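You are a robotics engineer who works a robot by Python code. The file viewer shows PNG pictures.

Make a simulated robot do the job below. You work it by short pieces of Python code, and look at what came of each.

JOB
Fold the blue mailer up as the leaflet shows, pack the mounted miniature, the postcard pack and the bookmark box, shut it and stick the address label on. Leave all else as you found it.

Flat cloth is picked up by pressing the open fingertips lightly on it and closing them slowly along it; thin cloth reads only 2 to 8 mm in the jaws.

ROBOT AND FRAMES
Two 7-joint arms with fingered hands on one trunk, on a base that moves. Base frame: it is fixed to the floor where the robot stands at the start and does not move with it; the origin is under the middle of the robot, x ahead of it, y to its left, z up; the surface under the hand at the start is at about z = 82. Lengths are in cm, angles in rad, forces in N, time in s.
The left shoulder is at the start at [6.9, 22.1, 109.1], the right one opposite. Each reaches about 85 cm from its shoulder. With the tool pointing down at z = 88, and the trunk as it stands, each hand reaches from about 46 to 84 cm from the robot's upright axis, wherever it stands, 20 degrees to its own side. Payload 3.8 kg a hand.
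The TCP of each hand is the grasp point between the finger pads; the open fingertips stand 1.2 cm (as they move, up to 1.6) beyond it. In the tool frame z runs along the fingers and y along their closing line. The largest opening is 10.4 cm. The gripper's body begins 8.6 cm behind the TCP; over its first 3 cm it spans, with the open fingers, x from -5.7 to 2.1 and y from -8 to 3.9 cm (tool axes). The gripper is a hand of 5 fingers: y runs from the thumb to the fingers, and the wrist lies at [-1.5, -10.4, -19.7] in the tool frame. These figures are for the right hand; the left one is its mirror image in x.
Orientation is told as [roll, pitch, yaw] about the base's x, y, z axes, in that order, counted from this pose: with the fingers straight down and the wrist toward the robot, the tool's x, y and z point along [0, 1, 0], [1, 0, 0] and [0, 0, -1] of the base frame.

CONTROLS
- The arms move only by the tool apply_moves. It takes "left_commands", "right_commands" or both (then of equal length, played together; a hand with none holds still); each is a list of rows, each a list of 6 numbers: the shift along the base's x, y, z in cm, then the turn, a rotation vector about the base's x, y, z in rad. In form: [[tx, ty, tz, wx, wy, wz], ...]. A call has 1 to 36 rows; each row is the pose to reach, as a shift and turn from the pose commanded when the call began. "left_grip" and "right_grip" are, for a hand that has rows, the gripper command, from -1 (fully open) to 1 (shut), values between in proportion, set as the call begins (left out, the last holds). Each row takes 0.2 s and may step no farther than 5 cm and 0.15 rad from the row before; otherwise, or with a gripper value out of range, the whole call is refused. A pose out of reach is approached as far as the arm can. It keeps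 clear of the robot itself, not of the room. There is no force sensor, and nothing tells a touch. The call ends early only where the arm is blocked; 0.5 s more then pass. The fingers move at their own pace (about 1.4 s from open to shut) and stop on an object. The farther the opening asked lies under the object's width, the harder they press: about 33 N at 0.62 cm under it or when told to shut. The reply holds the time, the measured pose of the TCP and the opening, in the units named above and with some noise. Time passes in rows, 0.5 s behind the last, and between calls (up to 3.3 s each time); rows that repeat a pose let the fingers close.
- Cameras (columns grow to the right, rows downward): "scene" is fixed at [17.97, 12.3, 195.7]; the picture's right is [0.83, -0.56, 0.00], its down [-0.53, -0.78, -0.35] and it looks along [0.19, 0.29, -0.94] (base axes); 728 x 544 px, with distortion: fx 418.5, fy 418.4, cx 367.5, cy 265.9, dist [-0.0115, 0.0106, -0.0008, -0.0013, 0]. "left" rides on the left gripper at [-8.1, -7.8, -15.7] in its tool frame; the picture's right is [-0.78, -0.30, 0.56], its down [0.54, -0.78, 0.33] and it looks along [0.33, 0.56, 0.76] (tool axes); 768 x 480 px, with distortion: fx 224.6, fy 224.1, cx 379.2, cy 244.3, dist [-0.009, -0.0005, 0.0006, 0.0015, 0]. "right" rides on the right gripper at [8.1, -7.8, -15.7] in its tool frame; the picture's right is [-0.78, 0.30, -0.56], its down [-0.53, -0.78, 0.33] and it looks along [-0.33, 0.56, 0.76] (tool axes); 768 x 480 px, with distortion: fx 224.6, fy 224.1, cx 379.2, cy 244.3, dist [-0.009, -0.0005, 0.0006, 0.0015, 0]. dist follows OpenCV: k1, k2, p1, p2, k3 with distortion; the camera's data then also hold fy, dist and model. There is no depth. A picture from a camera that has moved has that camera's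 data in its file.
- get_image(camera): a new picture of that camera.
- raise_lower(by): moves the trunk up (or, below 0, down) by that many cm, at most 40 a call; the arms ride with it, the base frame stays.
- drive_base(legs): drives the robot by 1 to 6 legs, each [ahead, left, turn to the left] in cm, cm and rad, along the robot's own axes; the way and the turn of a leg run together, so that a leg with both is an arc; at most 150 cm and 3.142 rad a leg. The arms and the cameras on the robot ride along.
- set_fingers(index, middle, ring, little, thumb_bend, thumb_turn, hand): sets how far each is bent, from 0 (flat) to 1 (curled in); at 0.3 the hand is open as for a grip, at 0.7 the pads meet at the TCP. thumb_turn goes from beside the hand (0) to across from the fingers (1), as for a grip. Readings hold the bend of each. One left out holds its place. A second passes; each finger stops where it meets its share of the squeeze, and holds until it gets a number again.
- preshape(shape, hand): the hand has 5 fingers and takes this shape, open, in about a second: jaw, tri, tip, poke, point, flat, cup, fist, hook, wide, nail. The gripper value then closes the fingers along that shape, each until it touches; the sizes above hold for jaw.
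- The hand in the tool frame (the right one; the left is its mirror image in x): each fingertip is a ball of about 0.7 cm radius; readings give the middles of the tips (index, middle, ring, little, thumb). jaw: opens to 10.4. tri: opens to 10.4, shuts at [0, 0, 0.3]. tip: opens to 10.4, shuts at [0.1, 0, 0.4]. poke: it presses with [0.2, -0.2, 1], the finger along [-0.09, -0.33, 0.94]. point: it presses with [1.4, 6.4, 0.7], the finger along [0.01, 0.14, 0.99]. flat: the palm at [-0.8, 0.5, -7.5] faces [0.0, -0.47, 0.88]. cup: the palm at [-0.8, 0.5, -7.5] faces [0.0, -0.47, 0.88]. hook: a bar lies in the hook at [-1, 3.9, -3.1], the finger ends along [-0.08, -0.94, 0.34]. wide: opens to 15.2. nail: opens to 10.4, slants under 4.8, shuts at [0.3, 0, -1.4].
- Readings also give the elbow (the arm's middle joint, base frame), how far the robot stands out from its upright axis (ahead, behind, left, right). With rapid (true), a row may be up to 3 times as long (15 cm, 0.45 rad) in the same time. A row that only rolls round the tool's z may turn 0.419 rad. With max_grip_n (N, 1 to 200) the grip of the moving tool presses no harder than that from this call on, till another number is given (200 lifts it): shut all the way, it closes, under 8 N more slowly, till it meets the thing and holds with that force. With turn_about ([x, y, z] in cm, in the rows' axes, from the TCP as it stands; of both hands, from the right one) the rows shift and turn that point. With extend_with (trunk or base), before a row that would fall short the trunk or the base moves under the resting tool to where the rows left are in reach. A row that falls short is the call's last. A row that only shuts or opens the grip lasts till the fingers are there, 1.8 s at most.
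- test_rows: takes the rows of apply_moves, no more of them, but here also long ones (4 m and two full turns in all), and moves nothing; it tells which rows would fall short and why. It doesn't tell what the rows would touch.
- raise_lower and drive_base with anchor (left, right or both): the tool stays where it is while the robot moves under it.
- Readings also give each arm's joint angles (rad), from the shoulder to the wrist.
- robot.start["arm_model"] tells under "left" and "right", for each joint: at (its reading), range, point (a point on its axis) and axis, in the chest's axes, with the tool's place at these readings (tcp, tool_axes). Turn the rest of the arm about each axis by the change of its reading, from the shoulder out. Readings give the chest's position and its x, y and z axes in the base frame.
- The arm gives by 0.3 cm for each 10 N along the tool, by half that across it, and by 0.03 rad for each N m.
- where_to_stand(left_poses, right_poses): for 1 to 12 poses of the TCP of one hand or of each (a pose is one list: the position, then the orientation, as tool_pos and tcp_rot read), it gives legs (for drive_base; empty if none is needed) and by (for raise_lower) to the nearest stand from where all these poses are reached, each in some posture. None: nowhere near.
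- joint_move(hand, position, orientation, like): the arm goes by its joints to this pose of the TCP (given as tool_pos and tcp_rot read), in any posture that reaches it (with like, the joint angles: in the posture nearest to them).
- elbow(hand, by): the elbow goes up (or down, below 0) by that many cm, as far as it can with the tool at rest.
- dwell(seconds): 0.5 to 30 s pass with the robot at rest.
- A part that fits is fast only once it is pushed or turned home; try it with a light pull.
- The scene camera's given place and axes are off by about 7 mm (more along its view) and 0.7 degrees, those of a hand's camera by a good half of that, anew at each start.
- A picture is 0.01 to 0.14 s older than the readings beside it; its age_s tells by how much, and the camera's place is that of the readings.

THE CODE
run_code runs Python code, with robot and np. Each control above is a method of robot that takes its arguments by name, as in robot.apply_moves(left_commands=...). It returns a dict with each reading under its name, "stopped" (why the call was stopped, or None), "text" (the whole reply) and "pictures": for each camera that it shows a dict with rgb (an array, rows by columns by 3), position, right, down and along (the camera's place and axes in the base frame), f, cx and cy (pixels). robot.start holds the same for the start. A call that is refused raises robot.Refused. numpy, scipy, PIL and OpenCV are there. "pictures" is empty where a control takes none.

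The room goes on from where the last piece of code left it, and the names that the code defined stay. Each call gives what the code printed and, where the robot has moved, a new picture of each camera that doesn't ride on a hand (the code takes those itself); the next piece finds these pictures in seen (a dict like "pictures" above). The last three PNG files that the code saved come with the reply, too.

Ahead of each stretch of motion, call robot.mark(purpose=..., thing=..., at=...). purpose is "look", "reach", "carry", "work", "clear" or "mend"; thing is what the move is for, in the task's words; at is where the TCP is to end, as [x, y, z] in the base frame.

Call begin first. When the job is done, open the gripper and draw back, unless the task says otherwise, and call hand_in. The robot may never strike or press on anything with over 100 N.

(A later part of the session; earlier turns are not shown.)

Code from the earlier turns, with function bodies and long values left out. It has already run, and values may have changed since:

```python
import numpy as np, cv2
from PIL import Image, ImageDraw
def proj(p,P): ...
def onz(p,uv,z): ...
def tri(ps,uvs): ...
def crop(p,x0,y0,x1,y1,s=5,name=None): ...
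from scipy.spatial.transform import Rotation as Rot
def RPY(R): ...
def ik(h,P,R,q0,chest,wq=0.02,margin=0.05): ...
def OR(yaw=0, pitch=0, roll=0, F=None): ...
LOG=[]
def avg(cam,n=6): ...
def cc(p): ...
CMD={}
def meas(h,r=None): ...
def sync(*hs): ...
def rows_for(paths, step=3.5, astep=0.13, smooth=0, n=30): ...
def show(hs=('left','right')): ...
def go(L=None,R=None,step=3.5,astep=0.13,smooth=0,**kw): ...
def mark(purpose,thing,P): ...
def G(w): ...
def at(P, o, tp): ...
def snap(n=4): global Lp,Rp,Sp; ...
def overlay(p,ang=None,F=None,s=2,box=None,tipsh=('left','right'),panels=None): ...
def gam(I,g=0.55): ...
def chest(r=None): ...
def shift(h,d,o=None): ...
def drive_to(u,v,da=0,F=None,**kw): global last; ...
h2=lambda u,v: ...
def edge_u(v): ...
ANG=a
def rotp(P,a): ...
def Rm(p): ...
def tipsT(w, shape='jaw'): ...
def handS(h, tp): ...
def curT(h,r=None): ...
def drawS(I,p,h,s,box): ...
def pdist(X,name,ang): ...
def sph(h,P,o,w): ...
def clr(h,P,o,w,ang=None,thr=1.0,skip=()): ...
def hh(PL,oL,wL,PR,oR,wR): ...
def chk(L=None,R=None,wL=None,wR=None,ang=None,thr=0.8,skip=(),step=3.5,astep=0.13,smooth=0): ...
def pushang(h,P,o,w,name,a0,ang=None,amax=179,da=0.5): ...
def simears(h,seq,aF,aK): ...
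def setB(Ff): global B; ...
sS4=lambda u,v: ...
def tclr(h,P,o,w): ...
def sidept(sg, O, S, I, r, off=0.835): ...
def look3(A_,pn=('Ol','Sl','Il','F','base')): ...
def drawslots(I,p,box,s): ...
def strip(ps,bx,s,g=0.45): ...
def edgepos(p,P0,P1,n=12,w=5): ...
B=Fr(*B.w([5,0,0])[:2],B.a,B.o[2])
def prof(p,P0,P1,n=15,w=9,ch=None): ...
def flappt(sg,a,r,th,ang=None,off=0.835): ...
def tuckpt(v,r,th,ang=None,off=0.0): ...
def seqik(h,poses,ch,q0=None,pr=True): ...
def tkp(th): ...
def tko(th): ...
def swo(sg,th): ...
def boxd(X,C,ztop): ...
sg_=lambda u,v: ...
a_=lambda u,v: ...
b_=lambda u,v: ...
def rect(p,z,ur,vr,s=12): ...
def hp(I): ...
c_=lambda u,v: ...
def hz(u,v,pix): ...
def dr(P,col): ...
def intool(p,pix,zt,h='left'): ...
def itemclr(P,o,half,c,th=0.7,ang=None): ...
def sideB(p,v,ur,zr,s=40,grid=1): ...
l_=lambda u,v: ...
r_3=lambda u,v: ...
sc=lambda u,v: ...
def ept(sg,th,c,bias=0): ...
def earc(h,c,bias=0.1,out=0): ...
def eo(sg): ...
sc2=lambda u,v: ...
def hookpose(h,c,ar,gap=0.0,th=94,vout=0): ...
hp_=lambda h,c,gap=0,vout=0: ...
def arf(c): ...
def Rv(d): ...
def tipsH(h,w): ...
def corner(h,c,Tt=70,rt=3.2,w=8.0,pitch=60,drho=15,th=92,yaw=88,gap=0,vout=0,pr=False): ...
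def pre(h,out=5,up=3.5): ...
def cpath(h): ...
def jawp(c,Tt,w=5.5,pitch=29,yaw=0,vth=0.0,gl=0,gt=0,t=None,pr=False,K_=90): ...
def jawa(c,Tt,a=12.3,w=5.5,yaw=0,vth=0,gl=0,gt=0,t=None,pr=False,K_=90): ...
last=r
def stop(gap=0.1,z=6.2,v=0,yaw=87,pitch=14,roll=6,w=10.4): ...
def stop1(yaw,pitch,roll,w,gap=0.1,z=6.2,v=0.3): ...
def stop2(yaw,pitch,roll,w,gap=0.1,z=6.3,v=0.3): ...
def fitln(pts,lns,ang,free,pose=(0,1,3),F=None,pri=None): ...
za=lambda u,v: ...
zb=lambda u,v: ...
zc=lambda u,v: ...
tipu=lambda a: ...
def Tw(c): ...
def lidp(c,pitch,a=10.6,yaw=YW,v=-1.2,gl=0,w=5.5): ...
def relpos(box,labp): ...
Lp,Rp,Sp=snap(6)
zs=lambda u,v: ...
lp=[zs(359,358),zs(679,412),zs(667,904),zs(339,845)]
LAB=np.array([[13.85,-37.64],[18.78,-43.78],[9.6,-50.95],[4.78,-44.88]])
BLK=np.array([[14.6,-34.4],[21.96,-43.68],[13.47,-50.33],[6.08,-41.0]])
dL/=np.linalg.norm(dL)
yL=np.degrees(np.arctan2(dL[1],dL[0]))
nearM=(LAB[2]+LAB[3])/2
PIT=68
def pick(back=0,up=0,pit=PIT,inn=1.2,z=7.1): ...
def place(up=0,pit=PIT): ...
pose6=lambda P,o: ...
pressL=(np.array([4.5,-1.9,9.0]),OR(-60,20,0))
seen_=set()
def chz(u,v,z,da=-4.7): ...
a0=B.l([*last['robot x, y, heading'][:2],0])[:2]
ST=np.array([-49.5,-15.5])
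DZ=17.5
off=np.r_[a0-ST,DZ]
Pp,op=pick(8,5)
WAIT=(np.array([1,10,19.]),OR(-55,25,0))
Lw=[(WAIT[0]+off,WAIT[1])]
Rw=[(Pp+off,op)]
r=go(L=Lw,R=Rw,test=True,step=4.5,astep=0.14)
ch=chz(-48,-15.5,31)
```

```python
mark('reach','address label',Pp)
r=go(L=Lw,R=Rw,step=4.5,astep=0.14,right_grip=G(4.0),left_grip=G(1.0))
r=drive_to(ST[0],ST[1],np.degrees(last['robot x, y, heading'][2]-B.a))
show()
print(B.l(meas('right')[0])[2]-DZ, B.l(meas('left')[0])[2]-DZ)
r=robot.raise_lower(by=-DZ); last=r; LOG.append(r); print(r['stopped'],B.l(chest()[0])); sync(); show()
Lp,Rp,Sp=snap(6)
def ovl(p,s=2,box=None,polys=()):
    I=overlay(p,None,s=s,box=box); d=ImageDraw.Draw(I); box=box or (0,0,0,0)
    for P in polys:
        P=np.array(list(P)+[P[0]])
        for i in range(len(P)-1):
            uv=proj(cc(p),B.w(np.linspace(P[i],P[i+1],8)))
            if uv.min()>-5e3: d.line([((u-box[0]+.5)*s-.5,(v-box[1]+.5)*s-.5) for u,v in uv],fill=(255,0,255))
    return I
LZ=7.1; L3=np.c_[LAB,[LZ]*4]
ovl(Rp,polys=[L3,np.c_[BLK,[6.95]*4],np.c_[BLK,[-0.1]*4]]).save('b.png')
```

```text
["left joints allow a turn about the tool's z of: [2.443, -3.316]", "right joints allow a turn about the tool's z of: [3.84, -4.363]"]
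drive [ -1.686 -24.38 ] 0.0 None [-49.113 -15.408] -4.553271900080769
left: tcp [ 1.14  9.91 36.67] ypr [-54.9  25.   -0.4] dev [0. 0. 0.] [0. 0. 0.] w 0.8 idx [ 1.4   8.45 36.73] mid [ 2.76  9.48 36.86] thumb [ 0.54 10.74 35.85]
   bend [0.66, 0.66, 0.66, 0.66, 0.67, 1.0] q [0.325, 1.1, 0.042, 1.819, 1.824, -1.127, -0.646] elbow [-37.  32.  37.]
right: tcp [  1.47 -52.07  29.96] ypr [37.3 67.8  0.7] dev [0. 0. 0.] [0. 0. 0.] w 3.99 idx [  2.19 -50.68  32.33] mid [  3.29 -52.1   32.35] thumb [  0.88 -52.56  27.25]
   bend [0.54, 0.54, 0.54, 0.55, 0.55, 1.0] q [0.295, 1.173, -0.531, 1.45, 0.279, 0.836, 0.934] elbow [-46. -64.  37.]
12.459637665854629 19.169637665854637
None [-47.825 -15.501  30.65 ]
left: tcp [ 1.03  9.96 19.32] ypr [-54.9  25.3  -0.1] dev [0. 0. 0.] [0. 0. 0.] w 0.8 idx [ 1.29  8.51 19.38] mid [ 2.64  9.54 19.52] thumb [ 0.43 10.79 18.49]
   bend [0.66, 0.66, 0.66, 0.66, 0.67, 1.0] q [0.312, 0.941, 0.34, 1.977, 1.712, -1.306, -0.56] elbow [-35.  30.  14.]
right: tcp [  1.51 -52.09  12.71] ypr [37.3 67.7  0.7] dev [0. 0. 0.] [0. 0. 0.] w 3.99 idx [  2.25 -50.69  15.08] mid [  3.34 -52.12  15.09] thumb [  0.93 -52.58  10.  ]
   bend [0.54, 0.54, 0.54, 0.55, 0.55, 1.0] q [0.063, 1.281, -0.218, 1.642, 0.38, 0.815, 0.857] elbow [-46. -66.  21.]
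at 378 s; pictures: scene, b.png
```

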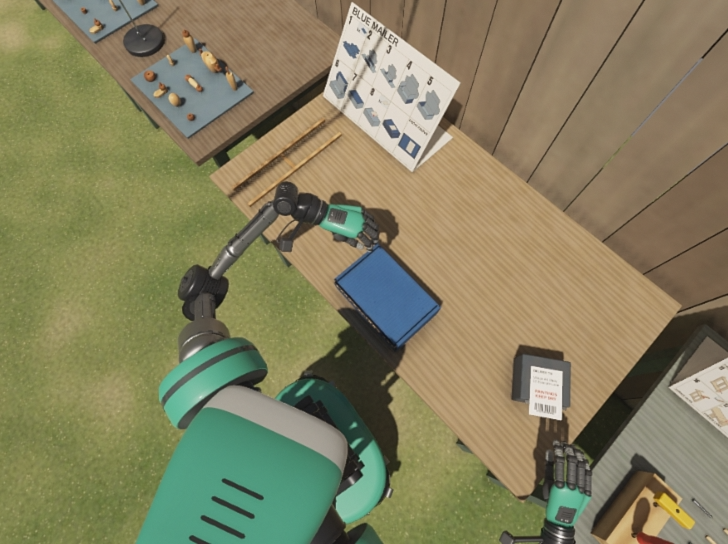

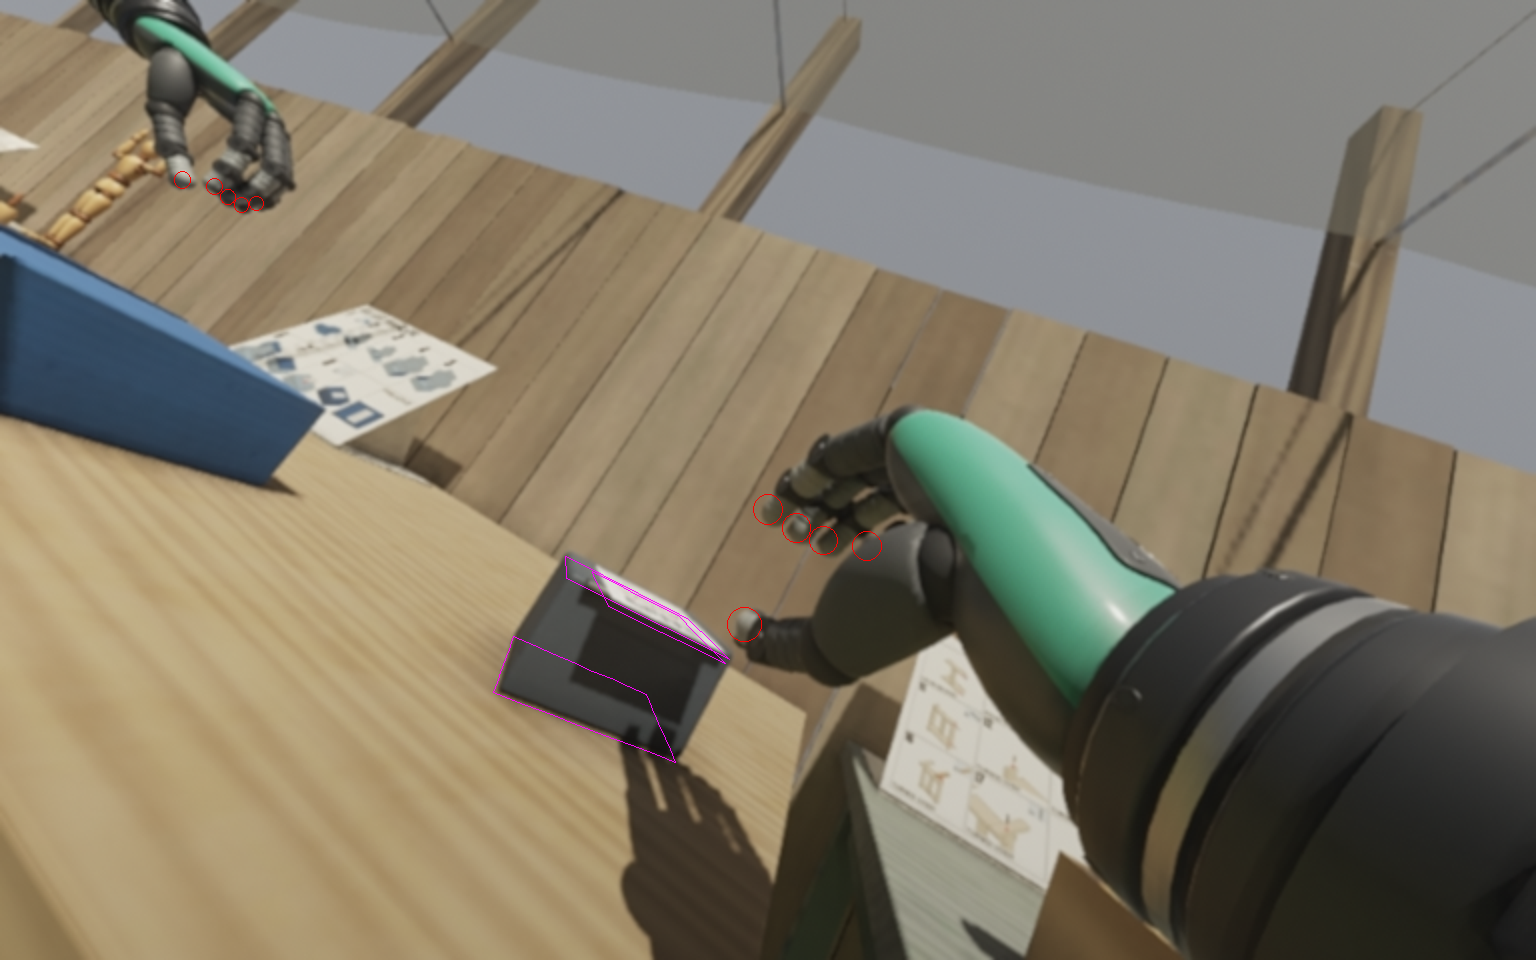

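```python
gam(crop(Rp,240,265,385,390,9),0.6).save('a.png')
Sp=avg('scene',8); gam(crop(Sp,480,330,728,544,5),0.8).save('c.png')
```

```text
at 378 s; pictures: a.png, c.png
```

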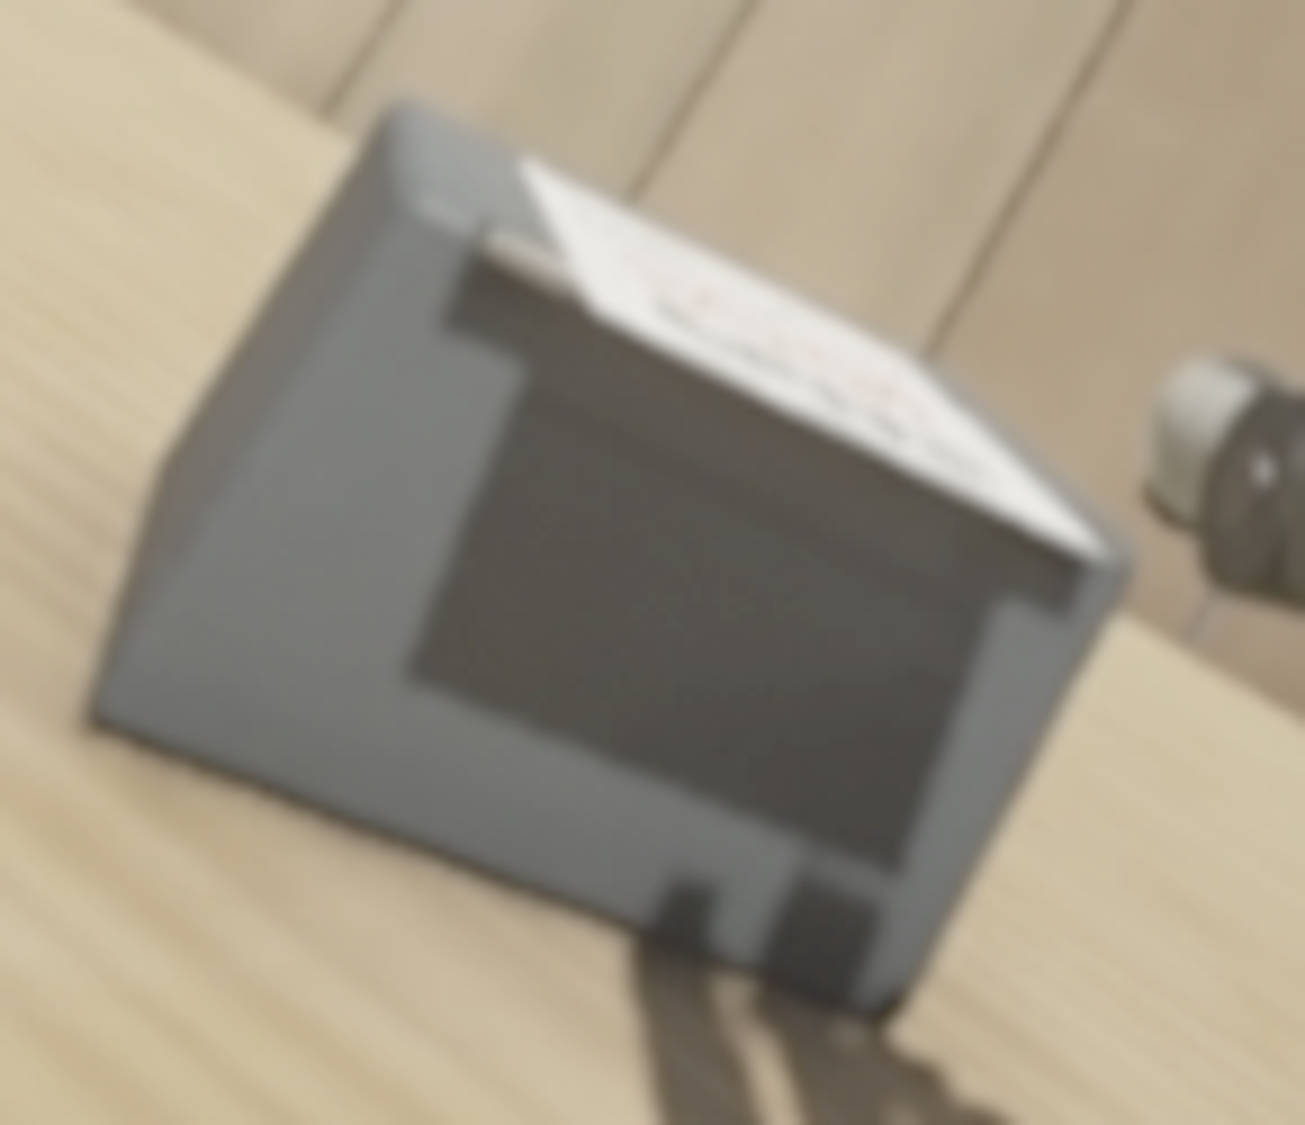

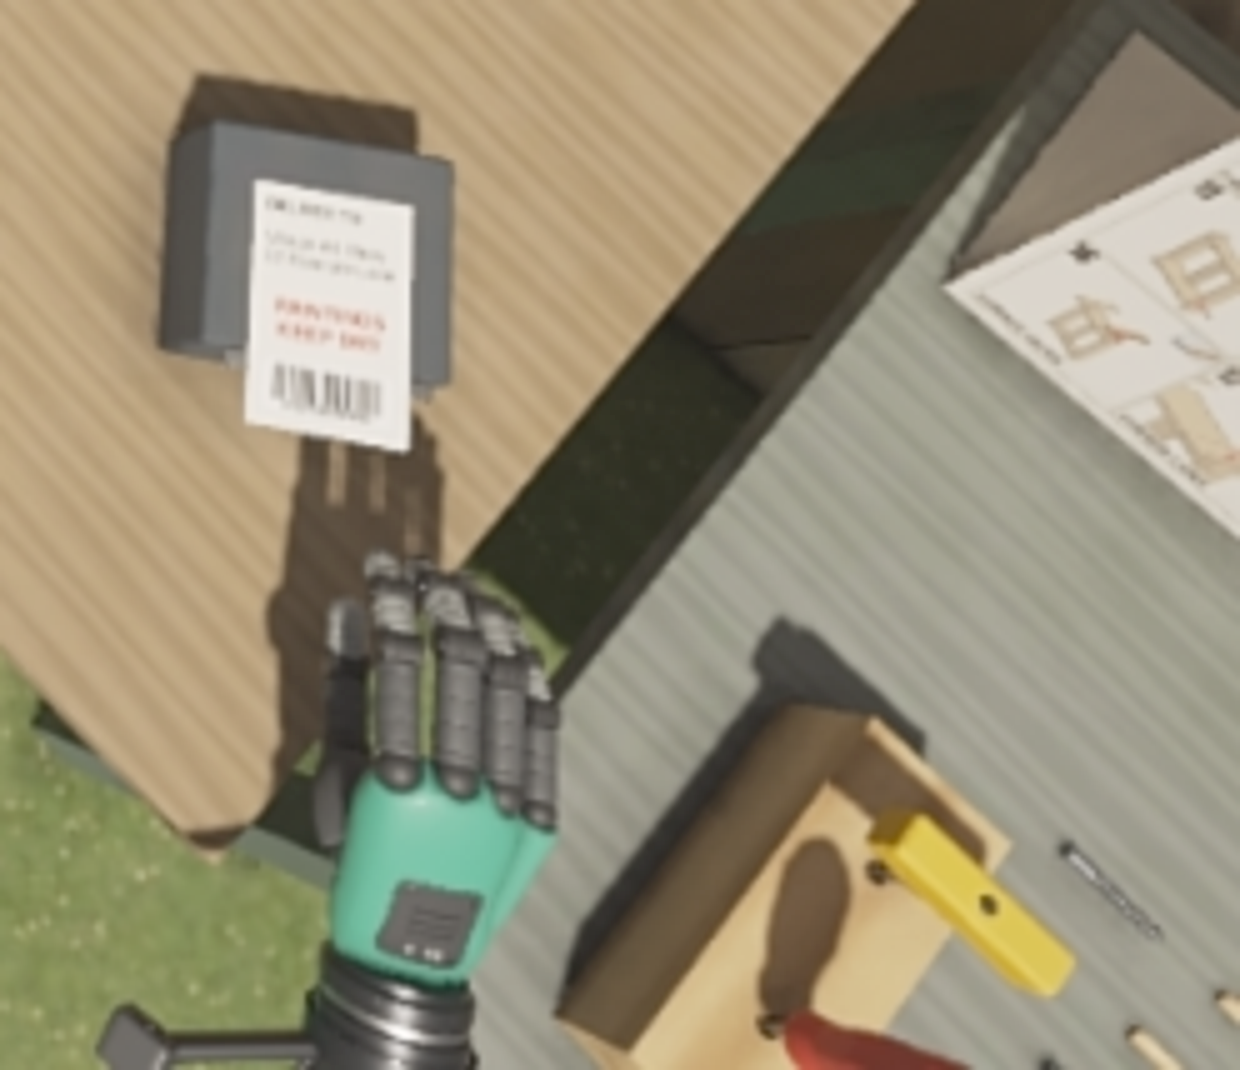

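```python
zr=lambda u,v:(240+(u+.5)/9-.5,265+(v+.5)/9-.5); z5=lambda u,v:(480+(u+.5)/5-.5,330+(v+.5)/5-.5)
for nm,s_,r_ in (('TL',lp[0],zr(520,158)),('TR',lp[1],zr(915,362)),('BR',lp[2],zr(1108,558)),('BL',lp[3],zr(597,316)),('blk bl',zs(165,695),zr(88,720)),('bar',zs(303,730),zr(487,245)),('leaflet2',z5(945,288),h2(881,793)),('woodbox',z5(868,716),h2(1060,853))):
    X,e=tri([cc(Sp),cc(Rp)],[np.array([s_]),np.array([r_])]); print(nm,np.round(B.l(X),2),np.round(e,2))
print(np.round(B.l(onz(cc(Sp),np.array([z5(468,570),z5(915,0),z5(215,858)]),82.0)),1))
for z in (82,86): print(np.round(B.l(onz(cc(Sp),np.array([z5(560,700),z5(1030,110),z5(450,1000)]),z)),1))
```

```text
TL [ 13.66 -37.6    7.63] [0.06 0.06]
TR [ 18.59 -43.8    7.63] [0.17 0.17]
BR [  9.39 -50.74   7.63] [0.03 0.03]
BL [  4.69 -44.85   7.47] [0.08 0.08]
blk bl [  6.15 -41.06   0.12] [0.06 0.06]
bar [  6.   -42.47   7.34] [0.04 0.04]
leaflet2 [ 38.89 -66.35   0.22] [0.14 0.14]
woodbox [ 16.41 -72.36   6.93] [0.17 0.17]
[[  9.8 -58.5  -0.1]
 [ 50.7 -56.4  -0.1]
 [ -9.3 -58.6  -0.1]]
[[  8.5 -65.2  -0.1]
 [ 50.3 -64.   -0.1]
 [ -5.5 -69.7  -0.1]]
[[  7.4 -63.6   3.9]
 [ 47.6 -62.5   3.9]
 [ -6.2 -68.    3.9]]
at 378 s; pictures: none, as the robot has not moved
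```

```python
LAB=np.array([[13.66,-37.6],[18.59,-43.8],[9.39,-50.74],[4.69,-44.85]]); dL=(LAB[0]+LAB[1]-LAB[2]-LAB[3]); dL/=np.linalg.norm(dL); yL=np.degrees(np.arctan2(dL[1],dL[0])); nearM=(LAB[2]+LAB[3])/2+0.3*np.array([-dL[1],dL[0]])
pk=lambda b,u:pick(b,u,inn=1.45,z=7.45)
Rw=[pk(4.2,0.6),pk(1.5,0),pk(0,0)]
for w in (4.0,0.1):
    X,r_,tg=sph('right',*Rw[-1],w); print(w,'z min',np.round((X[:,2]-r_).min(),1),'block',np.round((boxd(X,BLK,7.3)-r_).min(),2))
r=go(R=Rw,test=True,step=2.5)
mark('reach','address label',Rw[-1][0])
r=go(R=Rw,step=[2.5,1.8,1.0],smooth=5)
show(('right',))
Rp=avg('right',5); Rp['rd']=last; LZ=7.5; L3=np.c_[LAB,[LZ]*4]
gam(ovl(Rp,s=5,box=(270,190,490,380),polys=[L3]),0.6).save('b.png'); Sp=avg('scene',5); Sp['rd']=last; gam(ovl(Sp,s=8,box=(490,330,610,470),polys=[L3]),0.8).save('c.png')
```

```text
4.0 z min 1.3 block 2.11
0.1 z min 1.3 block 1.18
5 rows: every row is in reach
right fingertips at the last pose, as now bent (base frame): [[53.4, -7.5, 91.8], [54.7, -8.7, 91.8], [55.6, -10.0, 92.0], [56.0, -11.9, 92.6], [52.4, -9.5, 86.7]]
["right joints allow a turn about the tool's z of: [3.84, -4.363]"]
right: tcp [  7.93 -47.08   7.22] ypr [38.4 68.5 -0.3] dev [ 0.19 -0.21 -0.36] [ 0.003 -0.008  0.002] w 3.99 idx [  8.62 -45.69   9.6 ] mid [  9.72 -47.11   9.63] thumb [  7.38 -47.56   4.5 ]
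   bend [0.54, 0.54, 0.54, 0.55, 0.55, 1.0] q [0.449, 0.97, -0.511, 1.422, 0.126, 0.768, 0.897] elbow [-40. -62.  14.]
at 380 s; pictures: scene, b.png, c.png
```

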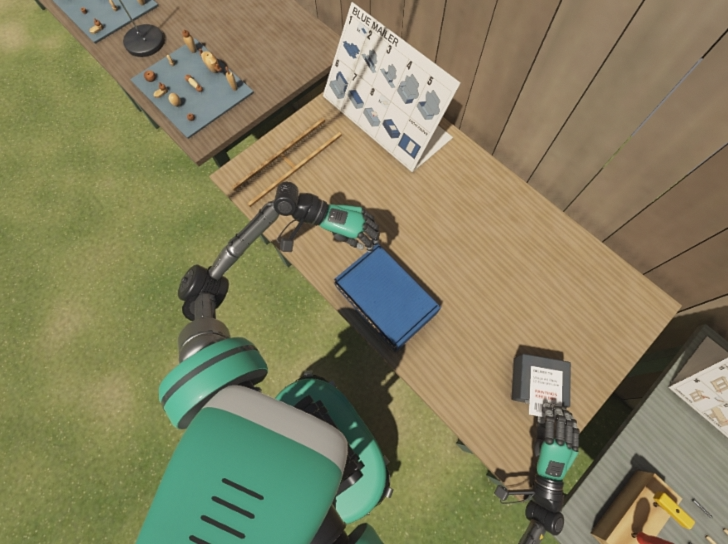

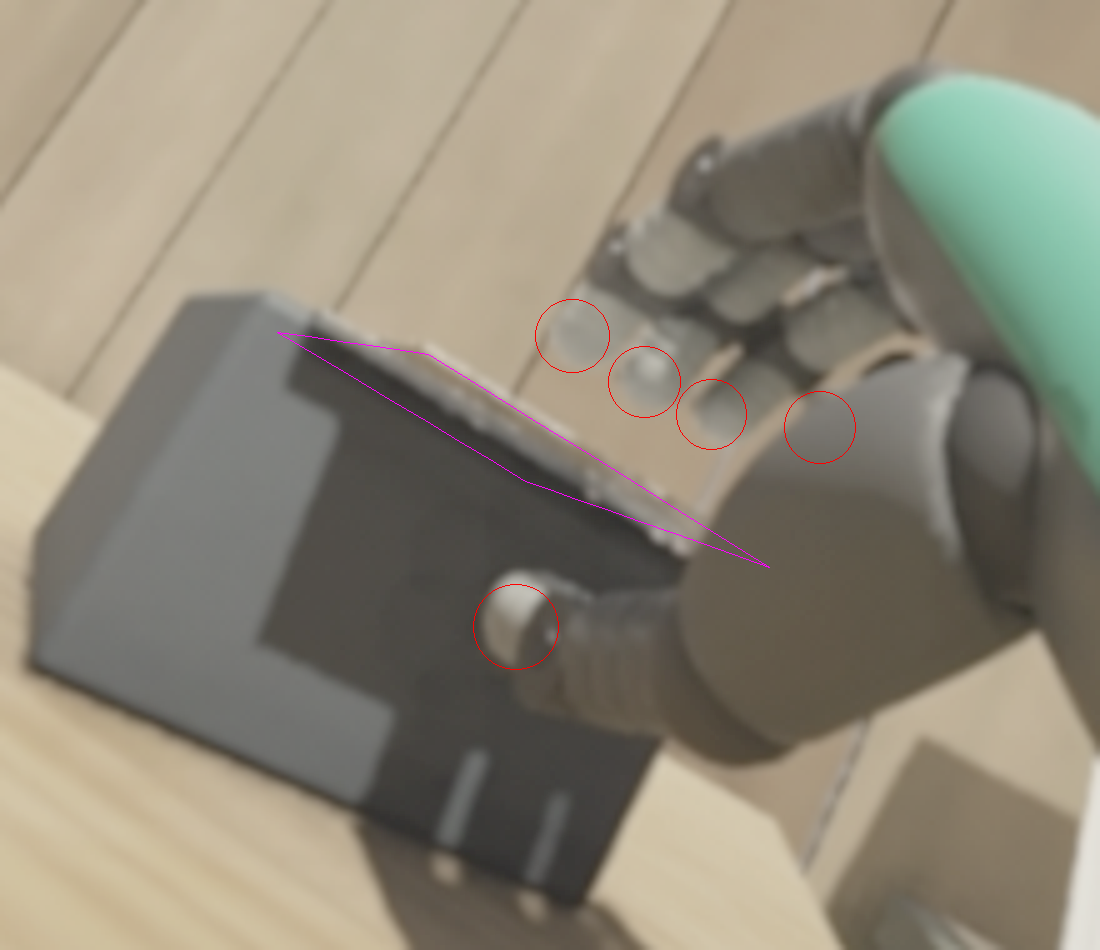

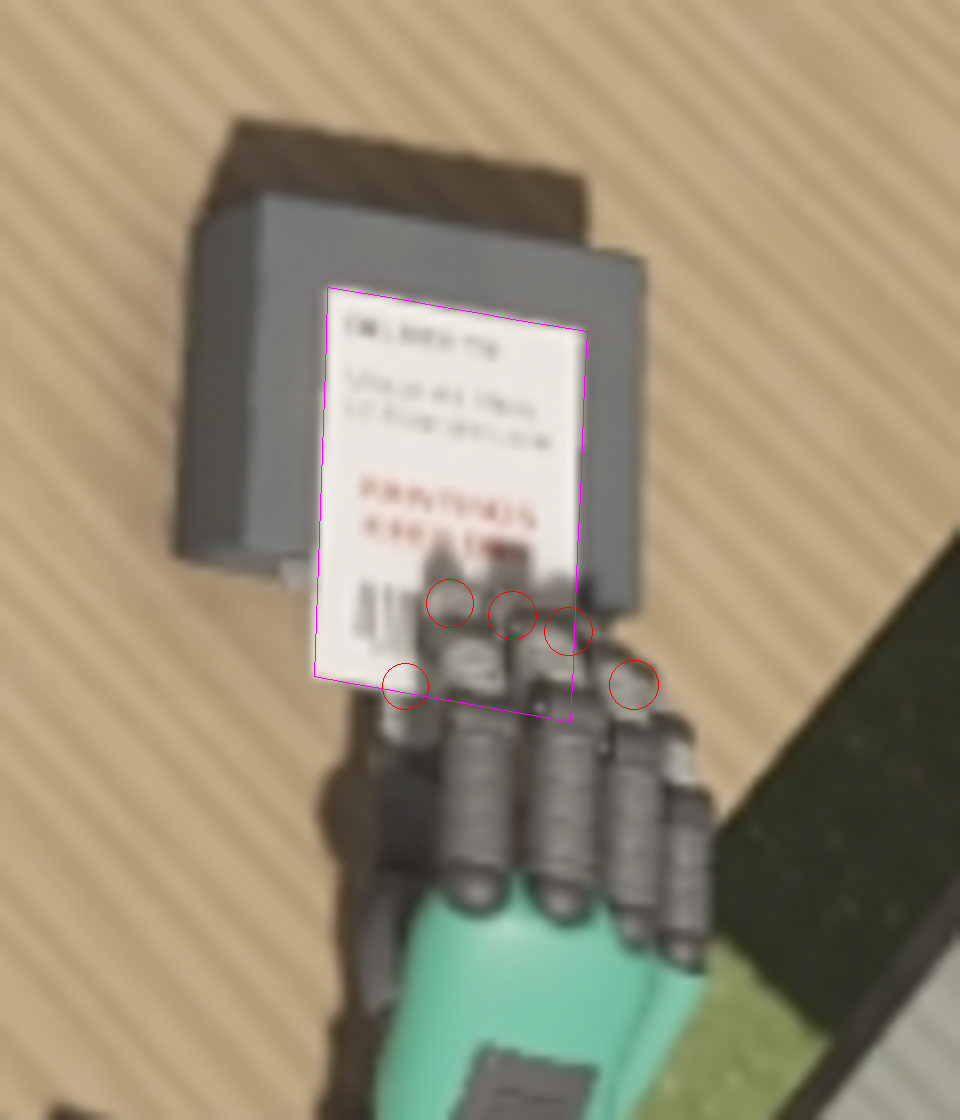

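```python
sync('right')
mark('reach','address label',shift('right',[0,0,0.5])[0])
r=go(R=[shift('right',[0.05,0.1,0.5])],hold=9,right_grip=1,max_grip_n=10)
show(('right',))
Rp=avg('right',5); Rp['rd']=last
gam(ovl(Rp,s=5,box=(270,190,490,380),polys=[L3]),0.6).save('b.png'); Sp=avg('scene',5); Sp['rd']=last; gam(ovl(Sp,s=8,box=(490,330,610,470),polys=[L3]),0.8).save('c.png')
```

```text
["right joints allow a turn about the tool's z of: [3.84, -4.363]"]
right: tcp [  7.8  -46.85   7.84] ypr [38.5 68.6 -0.6] dev [-0.18  0.13  0.12] [-0.    -0.003 -0.003] w 0.03 idx [  7.89 -46.18   7.98] mid [  8.77 -47.4    8.08] thumb [  7.72 -46.85   6.89]
   bend [0.69, 0.71, 0.71, 0.72, 0.7, 1.0] q [0.447, 0.976, -0.506, 1.44, 0.131, 0.757, 0.897] elbow [-40. -62.  14.]
at 382 s; pictures: scene, b.png, c.png
```

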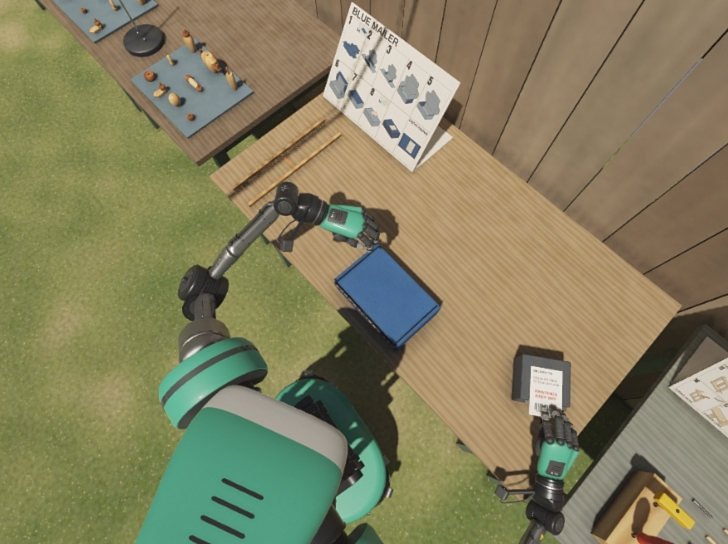

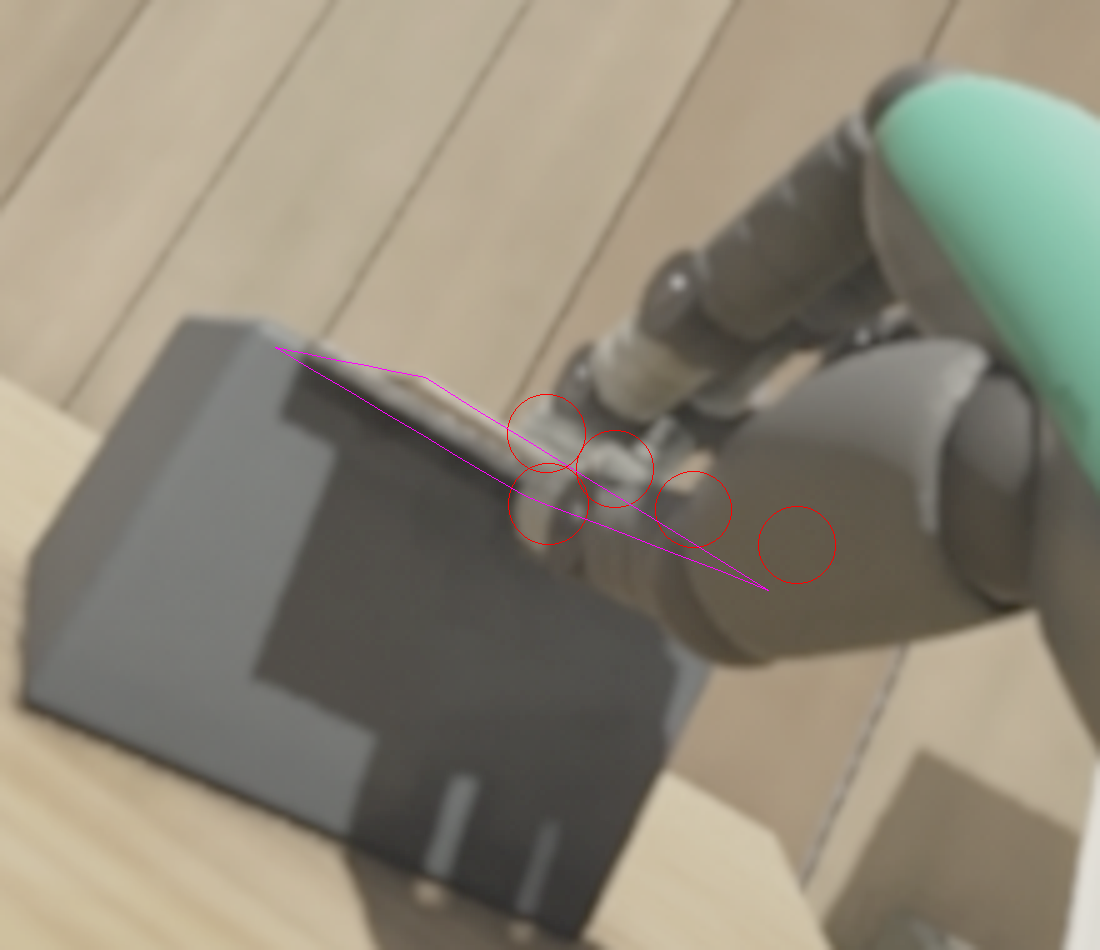

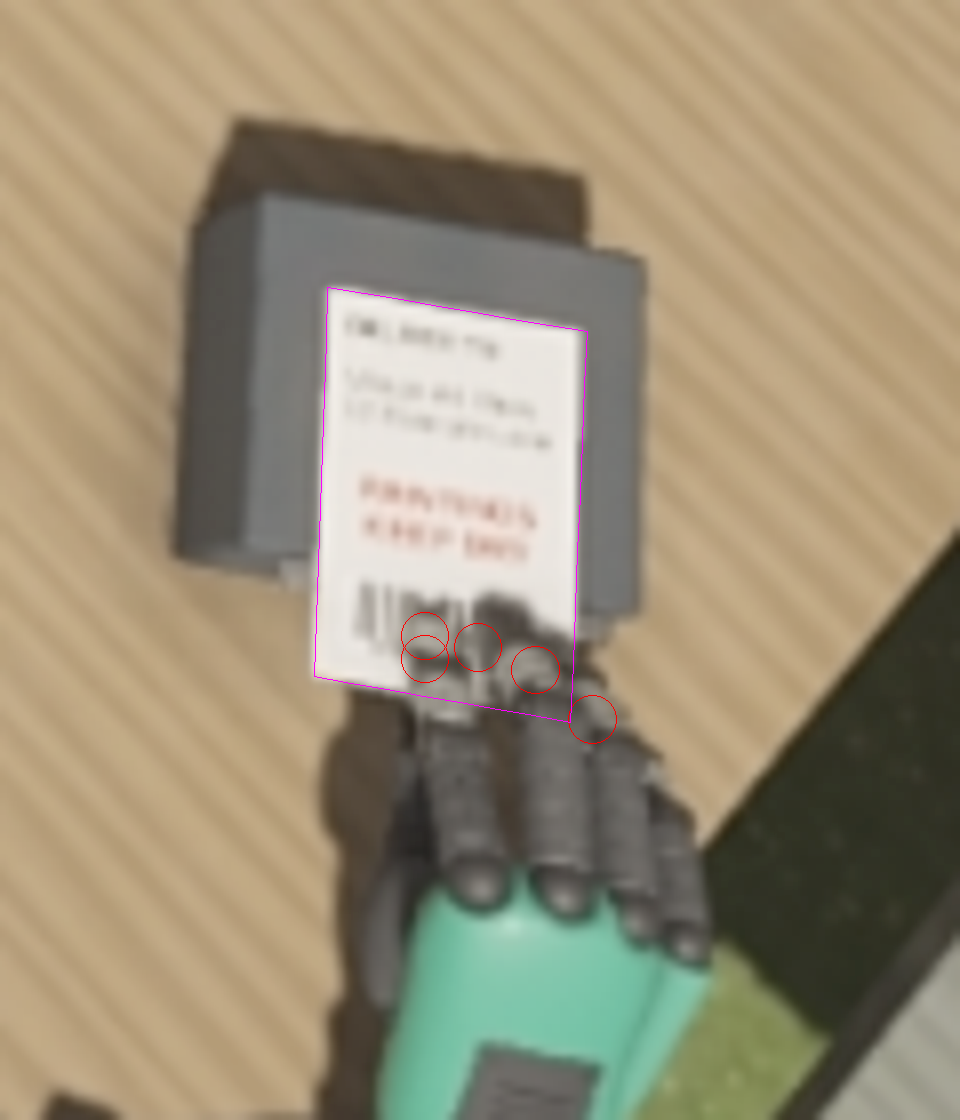

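```python
d3=np.r_[dL,0]
Rw=[shift('right',-0.8*d3+[0,0,1.2]),shift('right',-2.0*d3+[0,0,4.0])]
mark('carry','address label',Rw[-1][0])
r=go(R=Rw,step=[0.6,1.0],smooth=4)
show(('right',))
Rp=avg('right',5); Rp['rd']=last
gam(ovl(Rp,s=5,box=(240,190,490,400),polys=[L3]),0.6).save('b.png'); Sp=avg('scene',5); Sp['rd']=last; gam(ovl(Sp,s=8,box=(490,330,610,470),polys=[L3]),0.8).save('c.png')
```

```text
["right joints allow a turn about the tool's z of: [3.665, -4.363]"]
right: tcp [  6.31 -48.21  11.7 ] ypr [38.2 68.2 -0.3] dev [-0.09 -0.   -0.02] [-0.002  0.003 -0.003] w 0.03 idx [  6.31 -47.35  11.86] mid [  7.29 -48.77  11.94] thumb [  6.32 -48.21  10.9 ]
   bend [0.7, 0.71, 0.72, 0.72, 0.7, 1.0] q [0.372, 1.096, -0.424, 1.564, 0.199, 0.716, 0.925] elbow [-42. -64.  16.]
at 384 s; pictures: scene, b.png, c.png
```

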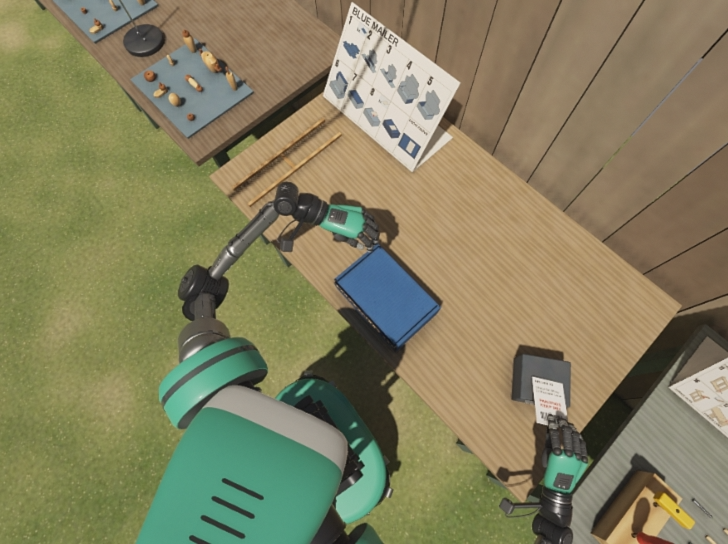

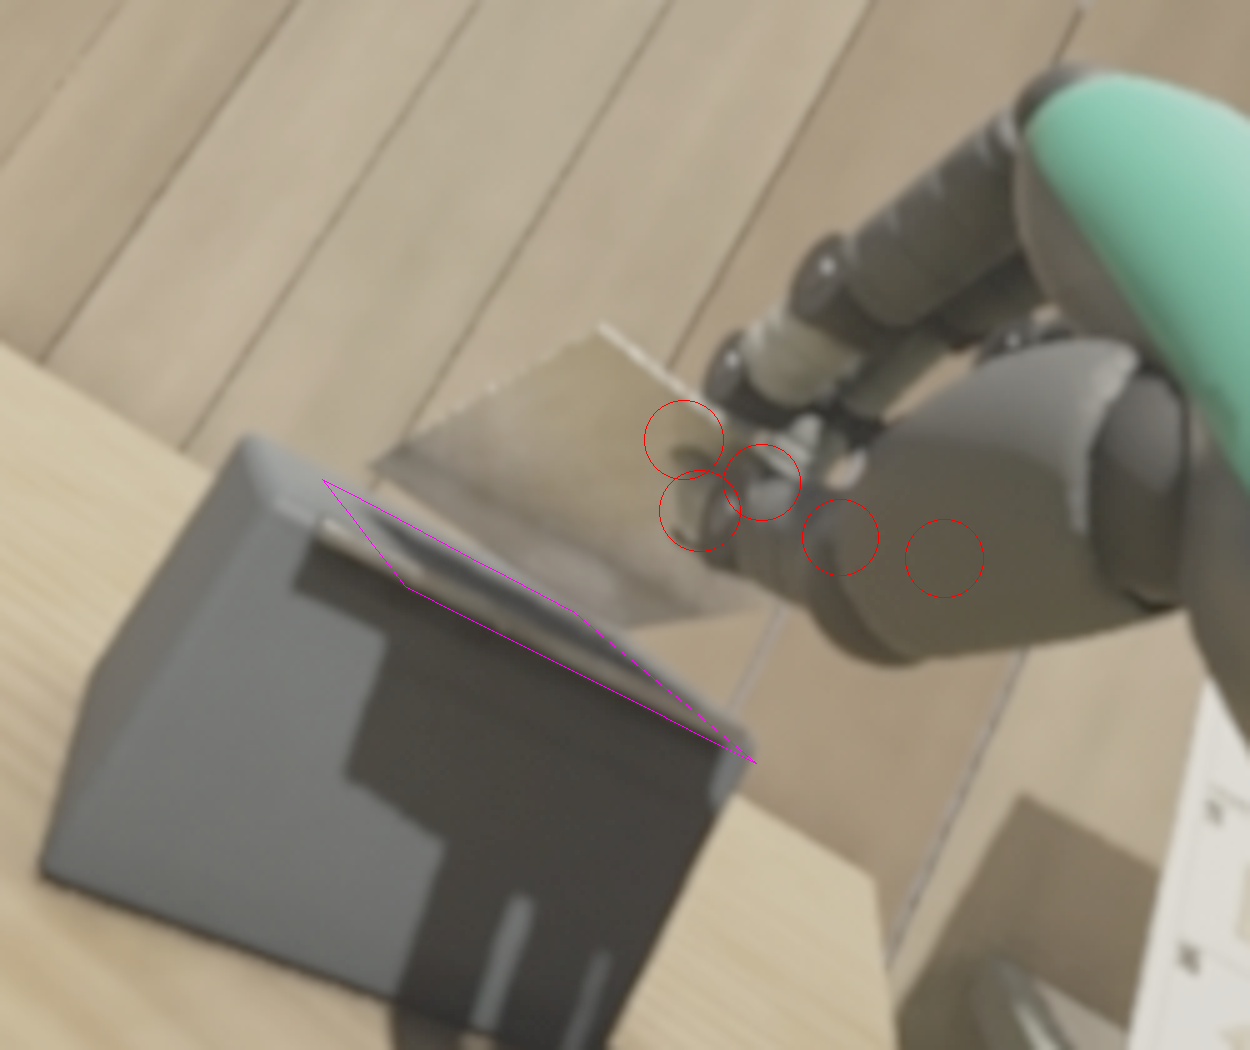

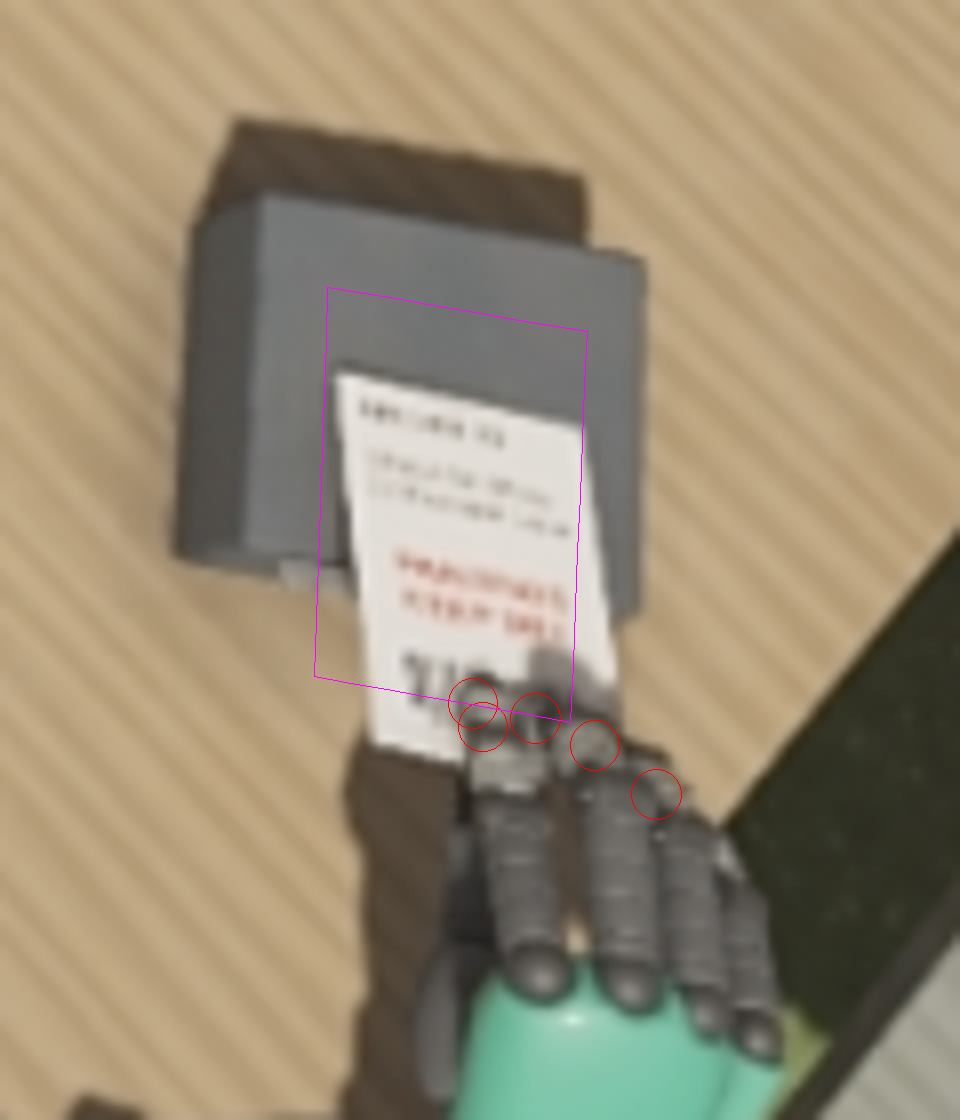

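```python
Rw=[(np.array([3.5,-46,17.]),OR(35,68,0)),(np.array([-2,-24,17.]),OR(16,68,0)),place(4.5)]
r=go(R=Rw+[place(0)],test=True,step=4,astep=0.12,smooth=8)
chk(R=Rw+[place(0)],step=4,astep=0.12,smooth=8,thr=1.5)
rows=rows_for({'right':[(B.w(p),o) for p,o in Rw+[place(0)]]},4,0.12,8)['right']; q=last['right_joint angles']
for P,o in rows:
    q,e,pts=ik('right',P,o,q,chest()); print(np.round(B.l(P),1),np.round(q,2),np.round(B.l(pts[3]),0),round(e,1))
```

```text
14 rows: every row is in reach
right fingertips at the last pose, as now bent (base frame): [[35.6, 35.1, 94.2], [35.8, 33.4, 94.2], [35.6, 31.6, 94.1], [34.7, 30.0, 94.6], [35.2, 34.4, 93.2]]
 0 R[  4.6 -46.9  14.9]  []   
 1 R[  3.1 -44.1  16.7]  []   
 2 R[  2.1 -40.3  17. ]  []   
 3 R[  1.1 -36.6  17. ]  []   
 4 R[  0.2 -32.8  17. ]  []   
 5 R[ -0.7 -29.   17. ]  []   
 6 R[ -1.5 -25.2  17. ]  []   
 7 R[ -2.2 -21.4  16.9]  []   
 8 R[ -2.6 -17.6  16.8]  []   
 9 R[ -3.  -13.7  16.7]  []   
10 R[-3.4 -9.8 16.5]  []   
11 R[-3.8 -6.  16.4]  []   
12 R[-4.1 -2.2 15.5]  []   
13 R[-4.2 -1.9 11.8]  []   
right [ 0.47 -0.06 -1.3   1.74 -1.47 -1.23  1.34]
[  4.6 -46.9  14.9] [ 0.22  1.18 -0.28  1.75  0.31  0.59  0.86] [-45. -65.  18.] 0.0
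[  3.1 -44.1  16.7] [ 0.06  1.18 -0.13  1.93  0.4   0.45  0.75] [-46. -65.  18.] 0.0
[  2.1 -40.3  17. ] [-0.01  1.04 -0.06  2.09  0.42  0.25  0.59] [-48. -63.  15.] 0.0
[  1.1 -36.6  17. ] [-0.03  0.85 -0.07  2.21  0.37  0.08  0.46] [-48. -60.  10.] 0.0
[  0.2 -32.8  17. ] [-0.03  0.65 -0.12  2.3   0.28 -0.07  0.35] [-49. -55.   6.] 0.0
[ -0.7 -29.   17. ] [-0.05  0.43 -0.2   2.37  0.15 -0.18  0.24] [-50. -49.   3.] 0.0
[ -1.5 -25.2  17. ] [-0.09  0.24 -0.32  2.39 -0.1  -0.24  0.23] [-51. -43.   2.] 0.0
[ -2.2 -21.4  16.9] [-0.11  0.1  -0.46  2.38 -0.46 -0.27  0.37] [-51. -39.   1.] 0.0
[ -2.6 -17.6  16.8] [-0.07  0.07 -0.62  2.32 -0.98 -0.36  0.77] [-51. -38.   1.] 0.0
[ -3.  -13.7  16.7] [ 0.17  0.19 -0.89  2.24 -1.24 -0.72  1.09] [-44. -41.   1.] 0.0
[-3.4 -9.8 16.5] [ 0.35  0.16 -1.08  2.13 -1.3  -0.96  1.16] [-39. -40.   1.] 0.0
[-3.8 -6.  16.4] [ 0.43  0.04 -1.19  1.99 -1.36 -1.1   1.18] [-37. -37.   2.] 0.0
[-4.1 -2.2 15.5] [ 0.48 -0.08 -1.27  1.82 -1.42 -1.22  1.22] [-36. -33.   3.] 0.0
[-4.2 -1.9 11.8] [ 0.47 -0.06 -1.3   1.74 -1.47 -1.23  1.34] [-36. -34.   3.] 0.0
at 384 s; pictures: scene
```

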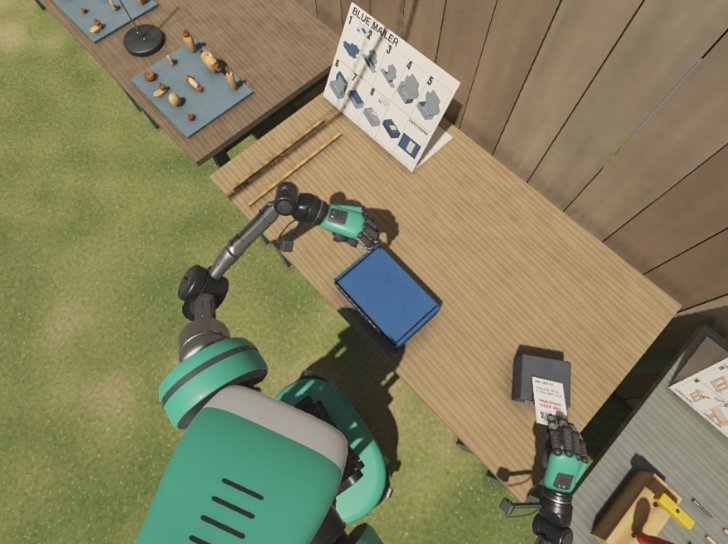

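```python
mark('carry','address label',Rw[-1][0])
r=go(R=Rw,step=3.5,astep=0.12,smooth=8)
show()
Lp,Rp,Sp=snap(6)
gam(overlay(Lp,ANG,s=2,panels=['L','F','Or']),0.7).save('a.png'); gam(overlay(Rp,ANG,s=2,panels=['L','F','Ol','Or']),0.7).save('b.png'); gam(crop(Sp,320,230,450,360,8),0.8).save('c.png')
```

```text
["right joints allow a turn about the tool's z of: [0.524, -1.047]"]
left: tcp [ 1.13  9.9  19.15] ypr [-54.7  25.2  -0.1] dev [ 0.1  -0.06 -0.17] [0.001 0.002 0.002] w 0.8 idx [ 1.4   8.44 19.21] mid [ 2.75  9.48 19.35] thumb [ 0.53 10.73 18.33]
   bend [0.66, 0.66, 0.66, 0.66, 0.67, 1.0] q [0.311, 0.939, 0.337, 1.974, 1.71, -1.304, -0.564] elbow [-35.  30.  14.]
right: tcp [-4.3  -1.69 16.43] ypr [-0.2 67.6  0.4] dev [-0.13  0.21  0.15] [0.003 0.008 0.003] w 0.03 idx [-3.85 -1.19 16.62] mid [-3.82 -2.83 16.54] thumb [-4.41 -1.68 15.59]
   bend [0.7, 0.71, 0.72, 0.72, 0.69, 1.0] q [0.859, -0.037, -1.499, 1.826, 2.026, 1.55, -1.841] elbow [-27. -35.   8.]
at 389 s; pictures: scene, a.png, b.png, c.png
```

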